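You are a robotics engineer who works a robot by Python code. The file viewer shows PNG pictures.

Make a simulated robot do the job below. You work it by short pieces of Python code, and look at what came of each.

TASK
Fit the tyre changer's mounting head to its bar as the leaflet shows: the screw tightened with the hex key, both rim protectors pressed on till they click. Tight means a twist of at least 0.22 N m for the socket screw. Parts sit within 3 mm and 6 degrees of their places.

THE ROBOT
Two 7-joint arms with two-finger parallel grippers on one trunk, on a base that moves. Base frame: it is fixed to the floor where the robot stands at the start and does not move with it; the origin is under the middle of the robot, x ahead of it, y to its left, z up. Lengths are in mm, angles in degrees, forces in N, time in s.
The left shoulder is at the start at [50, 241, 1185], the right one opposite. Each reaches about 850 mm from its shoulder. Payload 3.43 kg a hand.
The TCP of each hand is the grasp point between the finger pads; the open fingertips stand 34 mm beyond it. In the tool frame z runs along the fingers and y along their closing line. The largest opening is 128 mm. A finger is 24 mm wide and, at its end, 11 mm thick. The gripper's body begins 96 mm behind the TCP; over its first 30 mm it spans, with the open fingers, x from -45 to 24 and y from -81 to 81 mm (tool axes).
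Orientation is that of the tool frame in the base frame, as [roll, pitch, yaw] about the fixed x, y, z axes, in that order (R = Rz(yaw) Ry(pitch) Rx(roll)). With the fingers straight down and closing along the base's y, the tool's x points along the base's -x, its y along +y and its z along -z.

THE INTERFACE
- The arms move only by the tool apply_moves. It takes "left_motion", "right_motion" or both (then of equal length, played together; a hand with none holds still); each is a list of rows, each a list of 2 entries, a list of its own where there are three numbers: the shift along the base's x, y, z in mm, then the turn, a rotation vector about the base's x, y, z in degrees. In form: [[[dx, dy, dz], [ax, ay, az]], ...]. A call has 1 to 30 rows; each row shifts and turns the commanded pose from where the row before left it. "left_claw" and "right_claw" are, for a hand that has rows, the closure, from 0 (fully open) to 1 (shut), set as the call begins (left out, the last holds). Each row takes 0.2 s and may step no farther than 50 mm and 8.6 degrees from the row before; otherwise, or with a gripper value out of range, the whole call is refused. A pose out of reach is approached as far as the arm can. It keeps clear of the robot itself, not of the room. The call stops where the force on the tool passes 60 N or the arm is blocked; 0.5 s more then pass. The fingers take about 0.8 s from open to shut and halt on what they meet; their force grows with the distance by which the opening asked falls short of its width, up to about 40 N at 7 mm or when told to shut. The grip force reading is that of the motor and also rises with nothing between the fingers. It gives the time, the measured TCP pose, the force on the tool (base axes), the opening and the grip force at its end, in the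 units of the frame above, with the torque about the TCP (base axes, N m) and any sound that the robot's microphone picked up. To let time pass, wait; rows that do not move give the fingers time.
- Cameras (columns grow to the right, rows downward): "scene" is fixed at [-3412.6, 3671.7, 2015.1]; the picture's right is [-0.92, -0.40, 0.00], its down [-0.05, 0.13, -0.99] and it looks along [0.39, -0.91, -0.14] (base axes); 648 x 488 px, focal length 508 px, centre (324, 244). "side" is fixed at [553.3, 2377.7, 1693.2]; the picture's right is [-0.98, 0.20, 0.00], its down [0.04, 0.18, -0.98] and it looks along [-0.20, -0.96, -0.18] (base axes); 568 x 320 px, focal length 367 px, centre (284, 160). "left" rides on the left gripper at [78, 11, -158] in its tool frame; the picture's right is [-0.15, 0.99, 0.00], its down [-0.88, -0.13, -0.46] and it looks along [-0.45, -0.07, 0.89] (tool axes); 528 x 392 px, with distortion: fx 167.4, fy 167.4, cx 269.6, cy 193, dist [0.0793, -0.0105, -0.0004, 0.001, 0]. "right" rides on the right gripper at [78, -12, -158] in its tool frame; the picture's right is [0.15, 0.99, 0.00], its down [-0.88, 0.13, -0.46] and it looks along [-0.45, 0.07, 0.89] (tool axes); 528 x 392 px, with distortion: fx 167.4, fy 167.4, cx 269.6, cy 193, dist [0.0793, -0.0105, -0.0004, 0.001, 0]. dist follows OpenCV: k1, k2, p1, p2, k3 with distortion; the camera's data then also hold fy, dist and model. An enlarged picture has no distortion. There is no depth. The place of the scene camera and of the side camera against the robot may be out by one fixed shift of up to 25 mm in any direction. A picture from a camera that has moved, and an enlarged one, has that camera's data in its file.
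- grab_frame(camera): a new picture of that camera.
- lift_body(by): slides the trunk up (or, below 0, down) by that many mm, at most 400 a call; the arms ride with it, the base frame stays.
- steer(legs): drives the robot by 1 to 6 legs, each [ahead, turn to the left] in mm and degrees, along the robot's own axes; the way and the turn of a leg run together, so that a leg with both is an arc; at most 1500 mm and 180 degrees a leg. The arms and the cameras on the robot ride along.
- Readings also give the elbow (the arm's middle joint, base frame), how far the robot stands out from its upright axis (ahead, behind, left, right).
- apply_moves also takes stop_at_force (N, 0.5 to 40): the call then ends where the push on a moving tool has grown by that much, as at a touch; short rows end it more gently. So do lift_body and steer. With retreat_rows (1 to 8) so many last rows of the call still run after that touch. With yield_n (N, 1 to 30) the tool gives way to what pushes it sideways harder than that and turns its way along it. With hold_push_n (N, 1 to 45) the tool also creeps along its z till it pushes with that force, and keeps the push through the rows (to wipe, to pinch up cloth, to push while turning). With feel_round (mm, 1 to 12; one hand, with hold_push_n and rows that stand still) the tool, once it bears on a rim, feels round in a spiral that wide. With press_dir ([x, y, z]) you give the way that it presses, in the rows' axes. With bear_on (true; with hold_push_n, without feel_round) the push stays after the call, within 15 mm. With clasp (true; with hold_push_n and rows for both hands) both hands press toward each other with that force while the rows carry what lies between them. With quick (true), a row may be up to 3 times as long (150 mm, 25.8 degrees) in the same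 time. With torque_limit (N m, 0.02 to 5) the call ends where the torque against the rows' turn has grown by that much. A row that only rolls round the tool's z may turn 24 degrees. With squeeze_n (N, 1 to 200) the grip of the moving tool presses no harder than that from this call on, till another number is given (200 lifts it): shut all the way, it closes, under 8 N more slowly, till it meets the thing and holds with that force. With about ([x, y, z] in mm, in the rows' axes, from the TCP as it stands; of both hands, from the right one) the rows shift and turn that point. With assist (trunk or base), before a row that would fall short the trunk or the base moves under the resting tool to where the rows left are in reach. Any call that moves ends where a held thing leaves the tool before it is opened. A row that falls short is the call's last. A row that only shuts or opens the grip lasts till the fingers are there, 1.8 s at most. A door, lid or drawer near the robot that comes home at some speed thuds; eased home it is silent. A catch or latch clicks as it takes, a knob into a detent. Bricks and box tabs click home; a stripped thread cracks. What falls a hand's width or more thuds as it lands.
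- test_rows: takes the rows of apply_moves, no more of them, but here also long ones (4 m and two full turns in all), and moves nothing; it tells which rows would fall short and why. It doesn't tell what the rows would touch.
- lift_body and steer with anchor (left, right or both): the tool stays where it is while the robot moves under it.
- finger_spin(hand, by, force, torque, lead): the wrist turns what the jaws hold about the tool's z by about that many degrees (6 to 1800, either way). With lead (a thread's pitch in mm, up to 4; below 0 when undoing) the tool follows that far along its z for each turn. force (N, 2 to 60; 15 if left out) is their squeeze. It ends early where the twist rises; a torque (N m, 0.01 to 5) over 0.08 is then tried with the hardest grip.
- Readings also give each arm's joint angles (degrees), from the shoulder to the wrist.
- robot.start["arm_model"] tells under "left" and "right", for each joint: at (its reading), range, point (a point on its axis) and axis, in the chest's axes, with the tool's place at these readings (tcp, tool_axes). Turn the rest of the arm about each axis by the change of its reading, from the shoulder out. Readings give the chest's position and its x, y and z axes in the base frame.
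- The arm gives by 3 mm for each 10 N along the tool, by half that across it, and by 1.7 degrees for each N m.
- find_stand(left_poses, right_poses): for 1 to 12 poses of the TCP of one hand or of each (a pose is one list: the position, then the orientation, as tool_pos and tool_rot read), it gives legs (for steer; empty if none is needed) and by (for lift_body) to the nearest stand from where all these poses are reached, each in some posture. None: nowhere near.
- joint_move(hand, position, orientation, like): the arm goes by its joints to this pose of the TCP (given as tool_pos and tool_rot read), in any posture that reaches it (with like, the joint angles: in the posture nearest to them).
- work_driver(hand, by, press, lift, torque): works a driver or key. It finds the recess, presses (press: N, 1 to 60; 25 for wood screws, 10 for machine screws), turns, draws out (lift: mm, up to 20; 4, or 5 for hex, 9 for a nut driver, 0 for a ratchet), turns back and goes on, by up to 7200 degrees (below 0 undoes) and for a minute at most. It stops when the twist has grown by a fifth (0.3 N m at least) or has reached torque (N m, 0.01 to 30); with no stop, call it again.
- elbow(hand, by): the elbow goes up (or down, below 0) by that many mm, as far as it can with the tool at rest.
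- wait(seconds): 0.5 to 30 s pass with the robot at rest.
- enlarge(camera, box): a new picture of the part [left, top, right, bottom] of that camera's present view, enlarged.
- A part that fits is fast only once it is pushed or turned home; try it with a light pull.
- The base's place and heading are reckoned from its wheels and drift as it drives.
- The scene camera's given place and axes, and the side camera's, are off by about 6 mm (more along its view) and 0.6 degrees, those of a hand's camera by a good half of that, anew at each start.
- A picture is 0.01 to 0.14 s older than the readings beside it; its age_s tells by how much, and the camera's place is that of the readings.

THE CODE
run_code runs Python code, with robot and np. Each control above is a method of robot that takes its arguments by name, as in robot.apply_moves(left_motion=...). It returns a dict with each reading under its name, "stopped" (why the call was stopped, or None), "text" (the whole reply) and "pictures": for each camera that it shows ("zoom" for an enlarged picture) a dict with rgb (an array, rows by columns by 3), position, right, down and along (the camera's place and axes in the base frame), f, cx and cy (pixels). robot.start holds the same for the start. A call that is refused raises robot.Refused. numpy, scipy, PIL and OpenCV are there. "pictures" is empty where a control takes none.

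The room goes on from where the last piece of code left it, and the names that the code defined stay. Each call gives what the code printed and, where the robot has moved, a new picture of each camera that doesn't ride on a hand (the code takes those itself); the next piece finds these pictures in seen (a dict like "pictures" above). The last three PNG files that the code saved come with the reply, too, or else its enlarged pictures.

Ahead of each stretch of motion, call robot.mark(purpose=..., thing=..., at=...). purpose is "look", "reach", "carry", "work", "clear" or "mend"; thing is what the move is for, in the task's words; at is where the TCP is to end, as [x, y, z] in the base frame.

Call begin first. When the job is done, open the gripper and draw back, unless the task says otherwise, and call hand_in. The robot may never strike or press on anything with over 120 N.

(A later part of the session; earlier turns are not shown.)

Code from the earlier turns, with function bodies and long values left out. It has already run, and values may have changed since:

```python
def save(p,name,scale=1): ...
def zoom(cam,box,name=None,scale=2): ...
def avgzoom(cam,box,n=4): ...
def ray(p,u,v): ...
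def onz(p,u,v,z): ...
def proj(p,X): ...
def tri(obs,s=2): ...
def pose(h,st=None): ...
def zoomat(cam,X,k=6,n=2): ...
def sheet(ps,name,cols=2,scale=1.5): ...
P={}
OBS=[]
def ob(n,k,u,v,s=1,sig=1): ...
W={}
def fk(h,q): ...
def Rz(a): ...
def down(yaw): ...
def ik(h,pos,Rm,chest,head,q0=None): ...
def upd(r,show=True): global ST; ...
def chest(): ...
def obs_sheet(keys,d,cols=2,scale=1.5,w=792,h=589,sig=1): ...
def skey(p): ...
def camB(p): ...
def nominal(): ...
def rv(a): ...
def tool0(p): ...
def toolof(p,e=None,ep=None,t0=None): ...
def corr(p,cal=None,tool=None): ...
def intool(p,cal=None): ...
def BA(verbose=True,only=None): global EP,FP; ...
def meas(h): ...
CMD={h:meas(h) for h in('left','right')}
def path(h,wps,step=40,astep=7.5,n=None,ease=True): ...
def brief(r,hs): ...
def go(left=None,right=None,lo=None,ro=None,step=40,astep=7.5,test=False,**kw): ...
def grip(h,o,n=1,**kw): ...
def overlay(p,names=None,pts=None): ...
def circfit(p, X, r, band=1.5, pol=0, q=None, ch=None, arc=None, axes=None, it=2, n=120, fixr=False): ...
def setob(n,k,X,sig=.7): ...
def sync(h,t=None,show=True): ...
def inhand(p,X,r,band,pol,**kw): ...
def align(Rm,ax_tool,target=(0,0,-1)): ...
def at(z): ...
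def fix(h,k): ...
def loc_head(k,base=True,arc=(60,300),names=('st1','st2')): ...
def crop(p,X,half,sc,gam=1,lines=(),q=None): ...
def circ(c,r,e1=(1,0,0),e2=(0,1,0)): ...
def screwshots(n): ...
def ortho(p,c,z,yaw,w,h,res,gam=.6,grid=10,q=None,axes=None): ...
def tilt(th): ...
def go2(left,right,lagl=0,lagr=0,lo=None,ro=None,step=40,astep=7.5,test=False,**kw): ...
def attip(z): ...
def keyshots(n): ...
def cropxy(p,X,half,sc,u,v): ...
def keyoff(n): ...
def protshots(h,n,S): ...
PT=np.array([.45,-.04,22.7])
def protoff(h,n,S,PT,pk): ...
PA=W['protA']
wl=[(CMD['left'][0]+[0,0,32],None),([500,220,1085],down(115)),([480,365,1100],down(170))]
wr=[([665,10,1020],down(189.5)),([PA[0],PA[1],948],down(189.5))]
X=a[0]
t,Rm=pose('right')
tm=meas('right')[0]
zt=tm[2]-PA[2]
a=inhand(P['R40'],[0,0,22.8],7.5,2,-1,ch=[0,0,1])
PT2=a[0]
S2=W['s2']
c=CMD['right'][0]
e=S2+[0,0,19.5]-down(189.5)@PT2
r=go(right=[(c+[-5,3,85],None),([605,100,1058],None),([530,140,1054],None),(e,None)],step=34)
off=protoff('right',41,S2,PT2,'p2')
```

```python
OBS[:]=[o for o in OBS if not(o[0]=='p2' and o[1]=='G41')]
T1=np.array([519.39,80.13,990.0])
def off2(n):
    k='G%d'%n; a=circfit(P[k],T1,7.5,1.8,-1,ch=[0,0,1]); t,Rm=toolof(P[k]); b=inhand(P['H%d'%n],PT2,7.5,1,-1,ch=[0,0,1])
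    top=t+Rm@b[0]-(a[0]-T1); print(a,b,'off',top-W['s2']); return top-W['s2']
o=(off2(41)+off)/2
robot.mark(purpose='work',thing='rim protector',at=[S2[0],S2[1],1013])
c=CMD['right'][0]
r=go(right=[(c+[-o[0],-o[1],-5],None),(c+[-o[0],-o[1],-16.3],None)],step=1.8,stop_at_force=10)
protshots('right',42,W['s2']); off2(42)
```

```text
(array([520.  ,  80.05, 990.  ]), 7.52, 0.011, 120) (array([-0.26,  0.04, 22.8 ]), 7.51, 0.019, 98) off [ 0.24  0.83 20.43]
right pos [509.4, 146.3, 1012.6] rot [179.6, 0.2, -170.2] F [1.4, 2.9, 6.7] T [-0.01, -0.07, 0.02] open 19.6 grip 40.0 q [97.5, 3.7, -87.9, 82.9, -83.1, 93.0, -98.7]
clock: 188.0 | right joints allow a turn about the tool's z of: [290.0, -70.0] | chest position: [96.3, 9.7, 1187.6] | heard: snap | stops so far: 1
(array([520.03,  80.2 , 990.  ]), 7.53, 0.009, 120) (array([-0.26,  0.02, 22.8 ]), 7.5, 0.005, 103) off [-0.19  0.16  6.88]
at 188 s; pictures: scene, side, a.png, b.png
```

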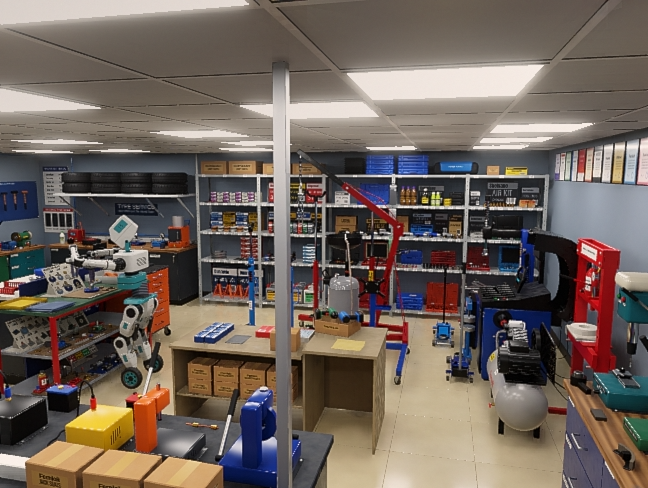

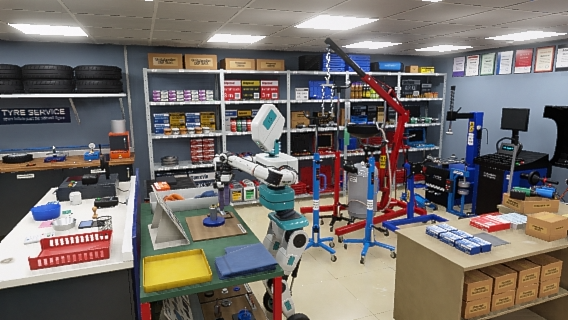

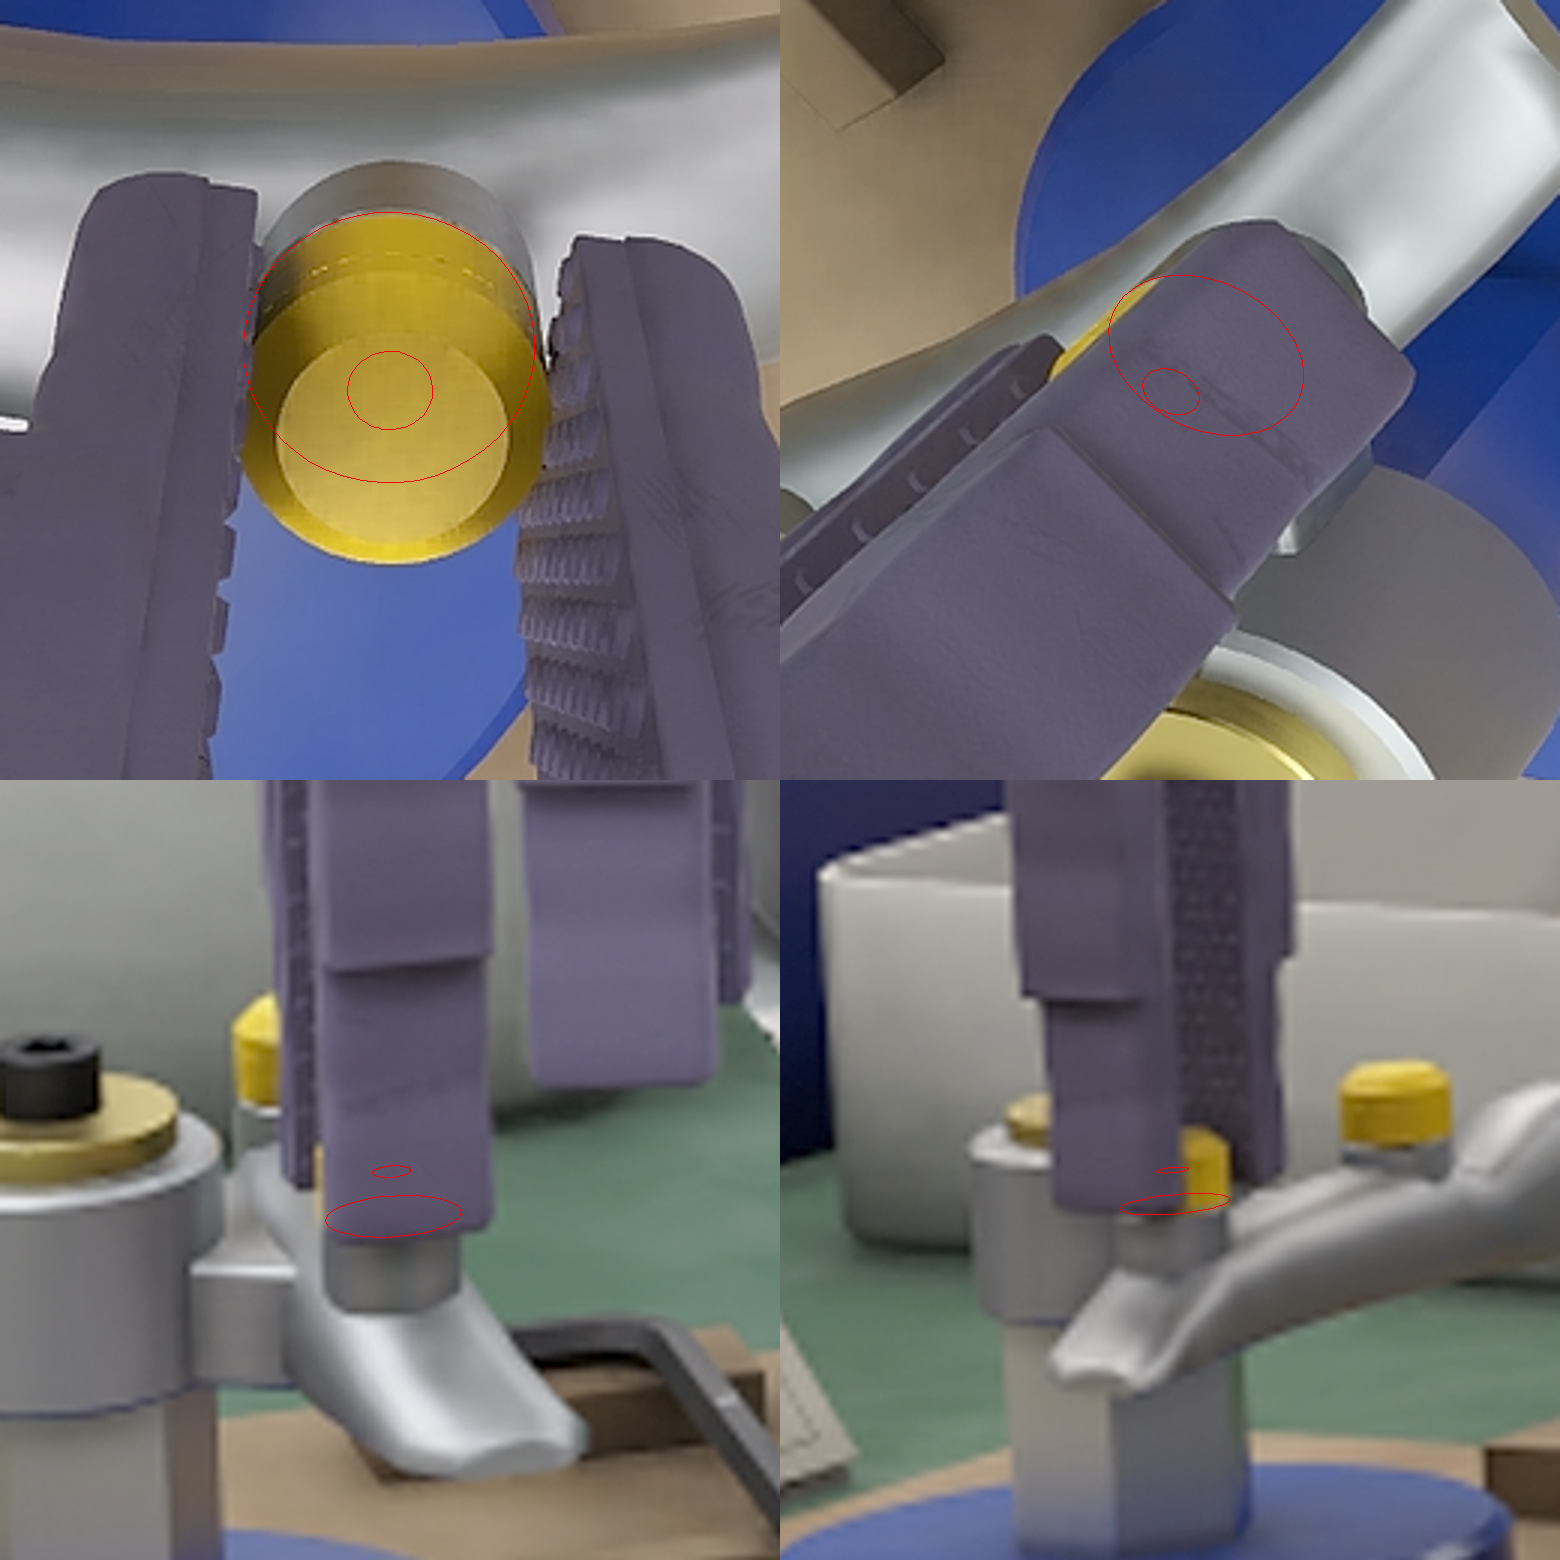

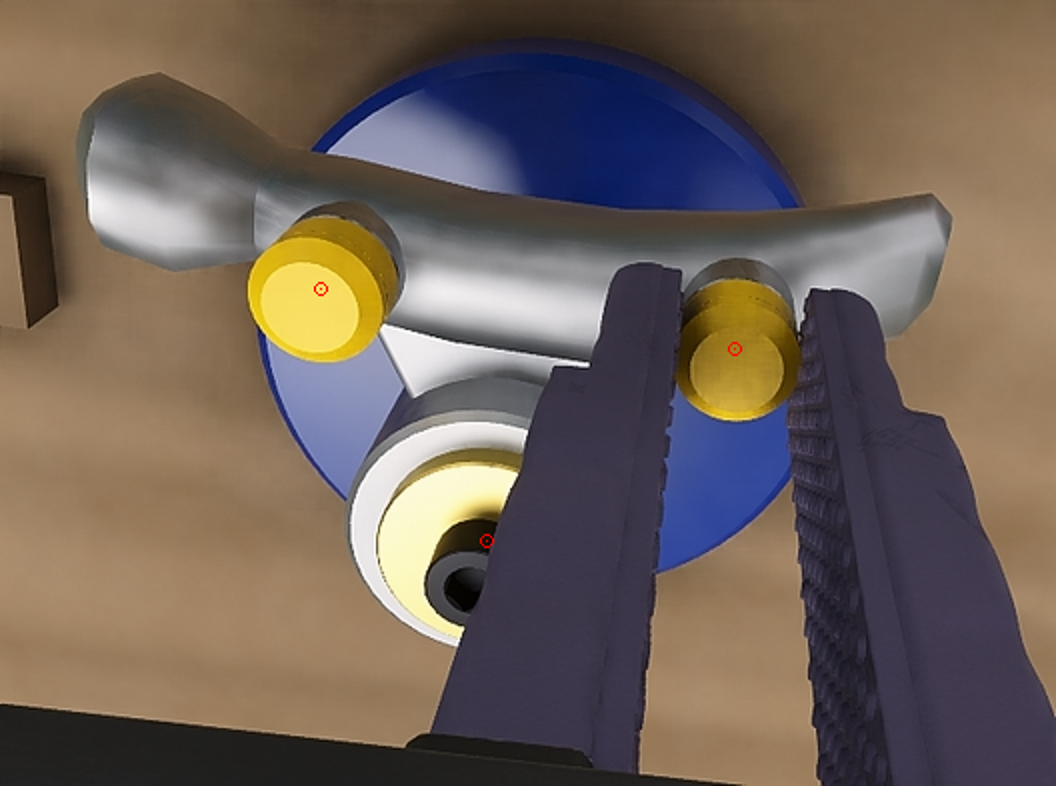

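```python
c=CMD['right'][0]
r=go(right=[(c+[0,0.3,4.6],None)],step=2.5)
r=upd(robot.wait(seconds=0.5),False); brief(r,['right'])
if r['right_contact_force'][2]>-1.8:
    r=go(right=[(CMD['right'][0]+[0,0,1.5],None)],step=2.5)
    r=upd(robot.wait(seconds=0.5),False); brief(r,['right'])
protshots('right',43,W['s2']); o=off2(43)
if r['right_contact_force'][2]<-1.5 and o[2]<8:
    robot.mark(purpose='clear',thing='rim protector',at=[490,-40,1130])
    r=grip('right',36); CMD['right']=meas('right'); c=CMD['right'][0]
    r=go(right=[(c+[0,0,45],None),([490,-40,1130],None)])
    P['Rf']=zoomat('right',[520,80,960],4,2); P['Lf']=zoomat('left',[530,116,980],6,2); P['Sf']=zoomat('side',[530,100,940],8,3); P['Cf']=zoomat('scene',[560,116,950],16,3)
    sheet([P[k] for k in('Rf','Lf','Sf','Cf')],'a.png',2,1.5); zoom('side',[140,170,290,280],'b.png',2)
```

```text
right pos [509.5, 146.4, 1012.6] rot [179.8, 0.2, -170.3] F [0.9, 2.3, -4.5] T [0.05, -0.1, 0.02] open 19.6 grip 40.2 q [97.6, 3.5, -87.9, 82.7, -83.0, 93.2, -98.7]
clock: 189.0 | right joints allow a turn about the tool's z of: [290.0, -70.0] | chest position: [97.0, 9.7, 1187.3] | stops so far: 1
right pos [509.4, 146.4, 1012.6] rot [179.8, 0.2, -170.3] F [1.8, 1.7, -5.4] T [0.05, -0.12, 0.01] open 19.6 grip 40.5 q [97.6, 3.5, -87.9, 82.7, -83.0, 93.2, -98.7]
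clock: 189.5 | chest position: [97.0, 9.7, 1187.5] | stops so far: 1
(array([520.4,  80.3, 990. ]), 7.53, 0.004, 120) (array([-0.23,  0.03, 22.8 ]), 7.5, 0.034, 99) off [-0.3   0.27  7.18]
right pos [509.4, 146.5, 1012.6] rot [179.8, 0.2, -170.3] F [-0.4, -0.2, -0.4] T [-0.01, 0.02, -0.02] open 35.4 grip 0.1 q [97.6, 3.5, -87.9, 82.6, -83.0, 93.2, -98.8]
clock: 190.5 | right joints allow a turn about the tool's z of: [290.0, -70.0] | chest position: [96.6, 9.5, 1187.5] | stops so far: 1
right pos [488.5, -40.8, 1131.2] rot [179.6, 0.4, -170.1] F [1.0, 0.7, -0.4] T [0.02, -0.01, 0.02] open 35.4 grip 0.1 q [113.7, 36.2, -83.3, 108.9, -64.9, 102.2, -101.7]
clock: 192.8 | right joints allow a turn about the tool's z of: [310.0, -70.0] | chest position: [96.5, 9.5, 1187.3] | stops so far: 1
at 193 s; pictures: scene, side, a.png, b.png
```

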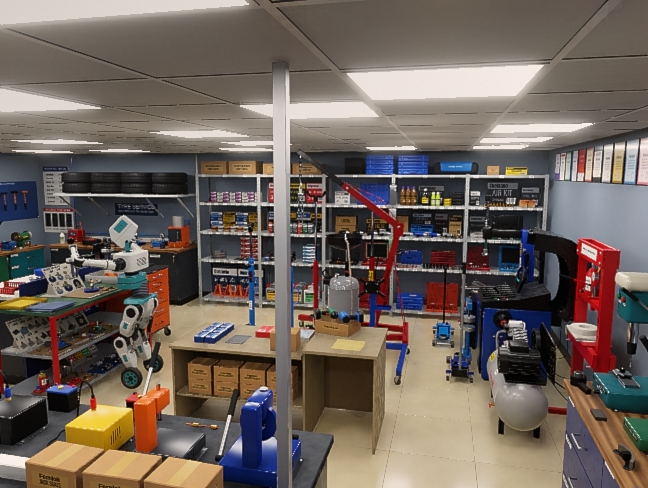

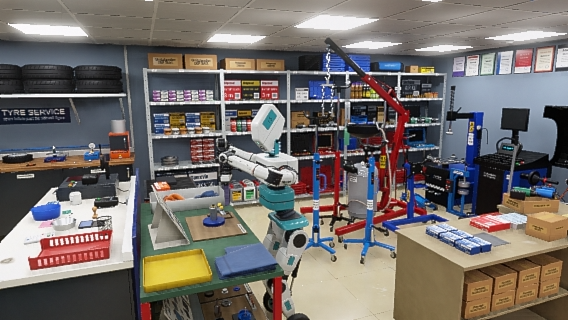

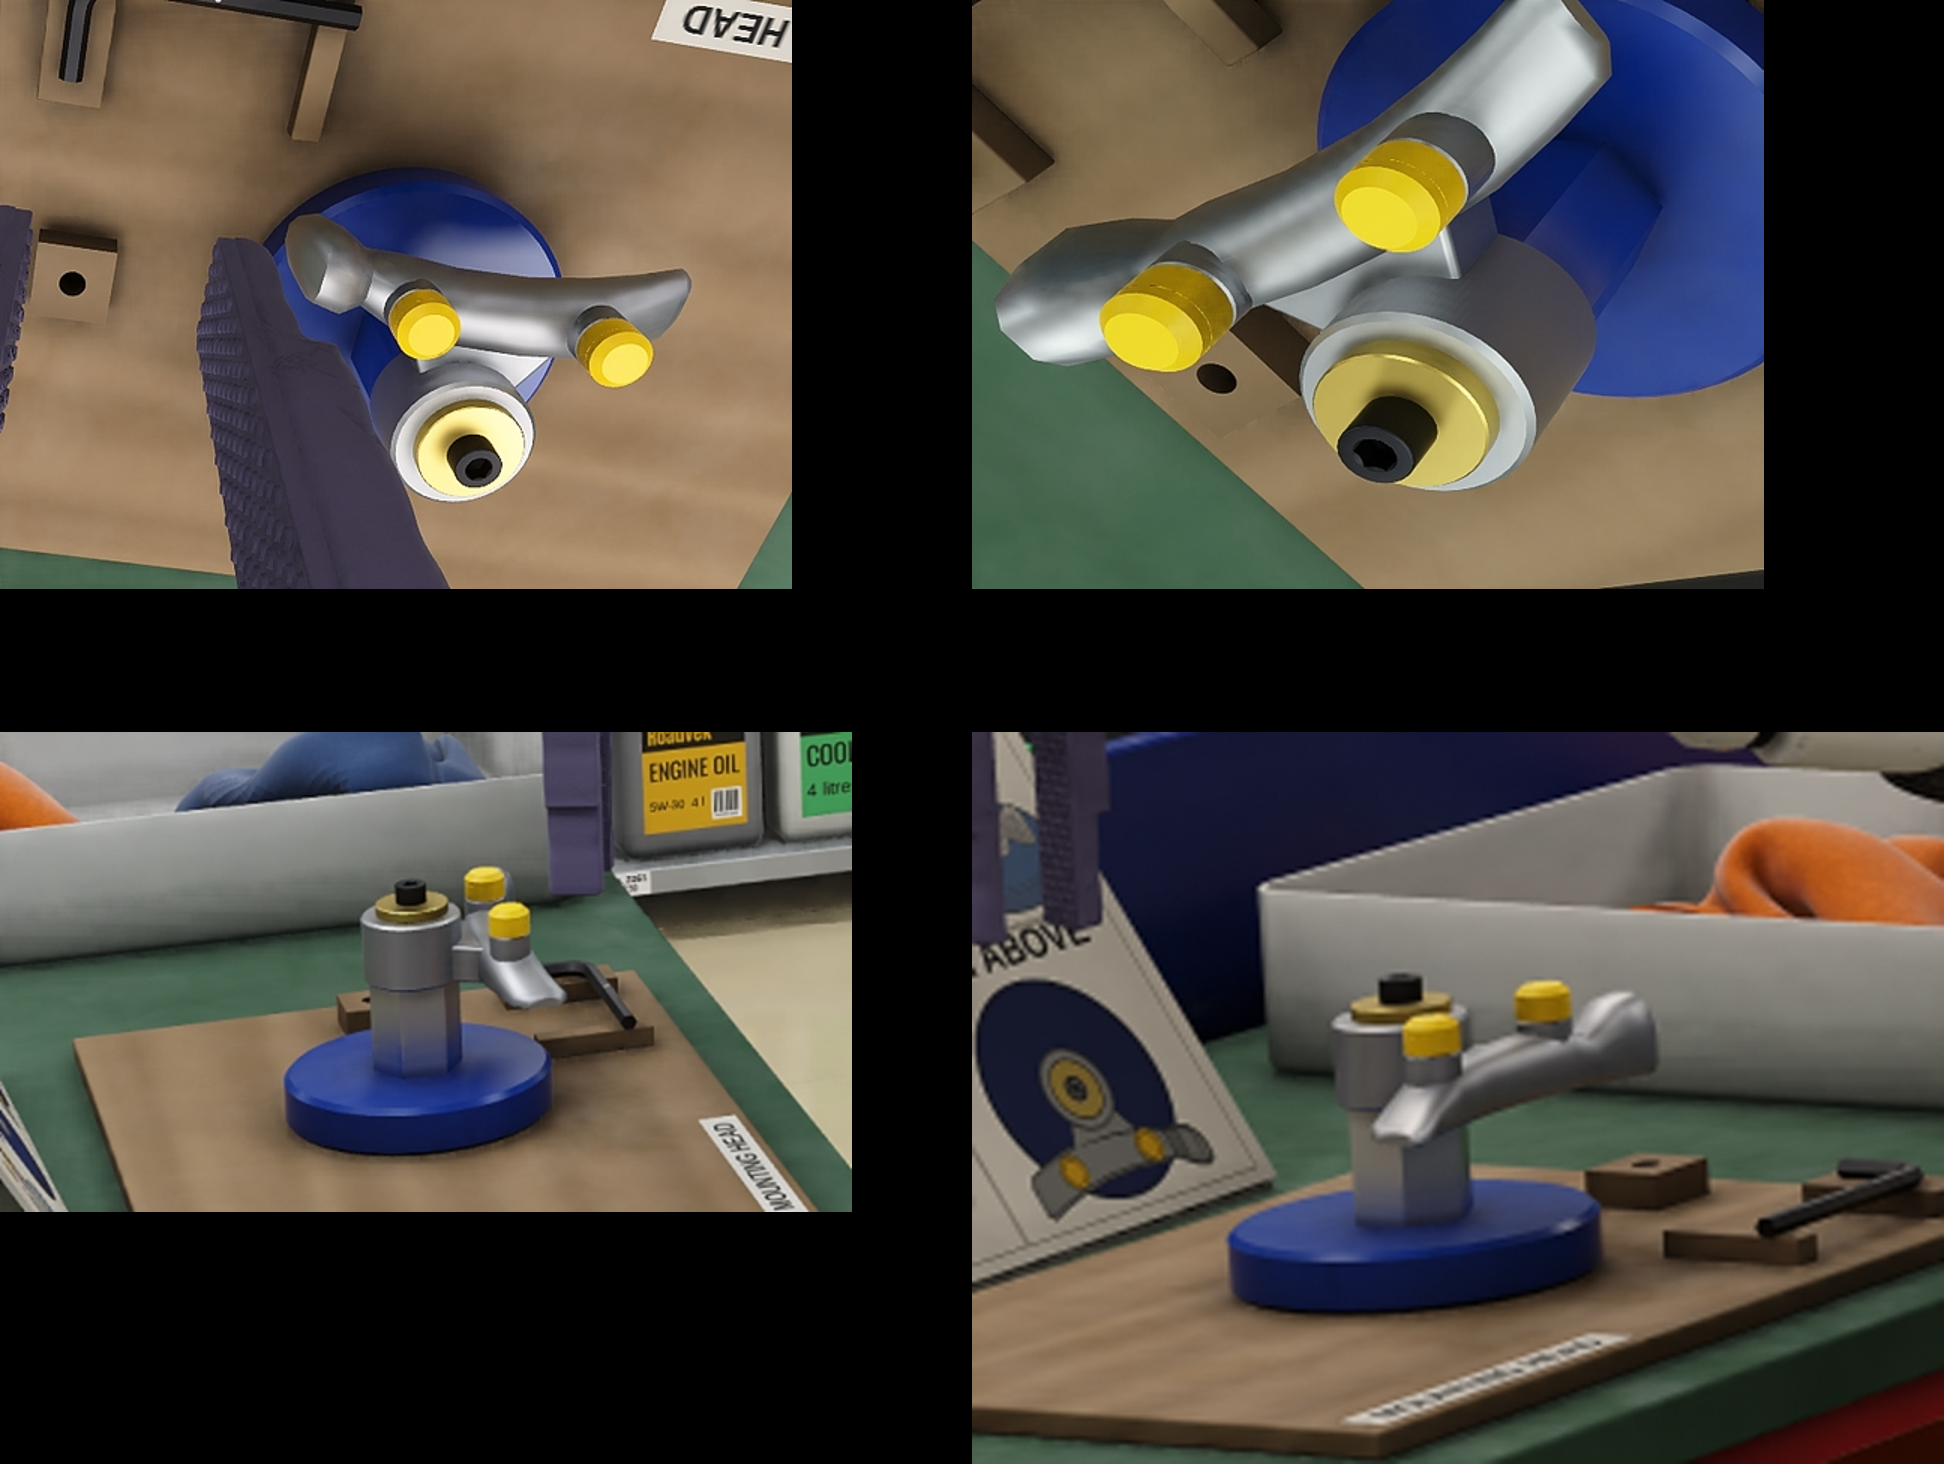

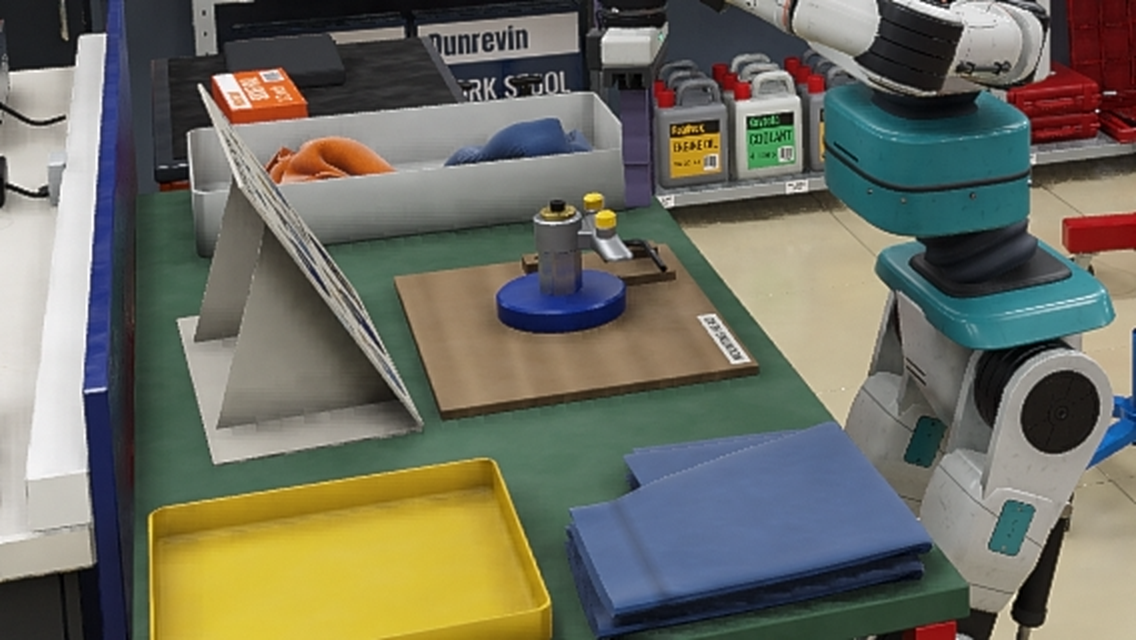

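```python
p=zoomat('right',[530,116,985],6,3)
a1=circfit(p,T1,7.5,2.2,-1,ch=[0,0,1]); a2=circfit(p,W['s2']+[0,0,6.8]+(a1[0]-T1),7.5,1.5,-1,ch=[0,0,1]); d=a2[0]-a1[0]; print(a1,a2,'head yaw',np.degrees(np.arctan2(d[1],d[0]))+90)
d=W['hx4']-W['hx2']; print('hex yaw',np.degrees(np.arctan2(d[1],d[0]))+90)
for q in (p,P['G38']):
    b=circfit(q,W['btop'],24.5,1.8,-1,fixr=True); w=circfit(q,b[0]+[-1,0,5],18.5,1.5,-1,fixr=True); print('washer offset',(w[0]-b[0])[:2],w[2:],b[2:])
```

```text
(array([519.56,  80.16, 990.  ]), 7.48, 0.006, 120) (array([509.01, 146.6 , 990.25]), 7.48, 0.038, 102) head yaw 189.01687873753195
hex yaw 188.93145634807144
washer offset [-0.32  0.83] (0.059, 80) (0.129, 119)
washer offset [-0.72  0.12] (0.036, 120) (0.109, 120)
at 193 s; pictures: 894_zoom.png, 895_zoom.png, 896_zoom.png
```

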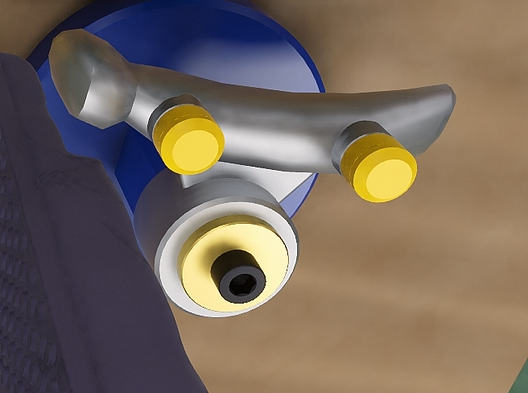

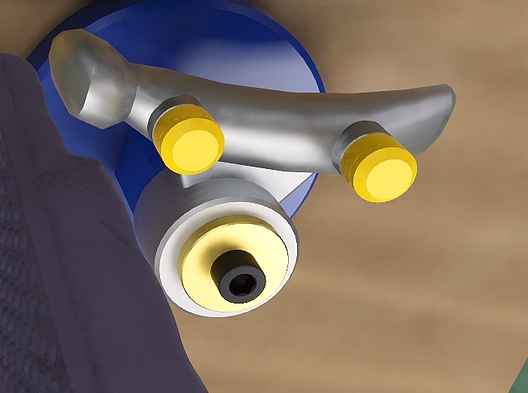

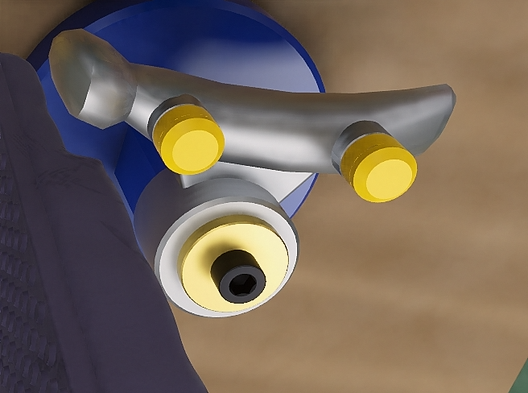

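Request:
hand_in()

```text
Handed in.
```

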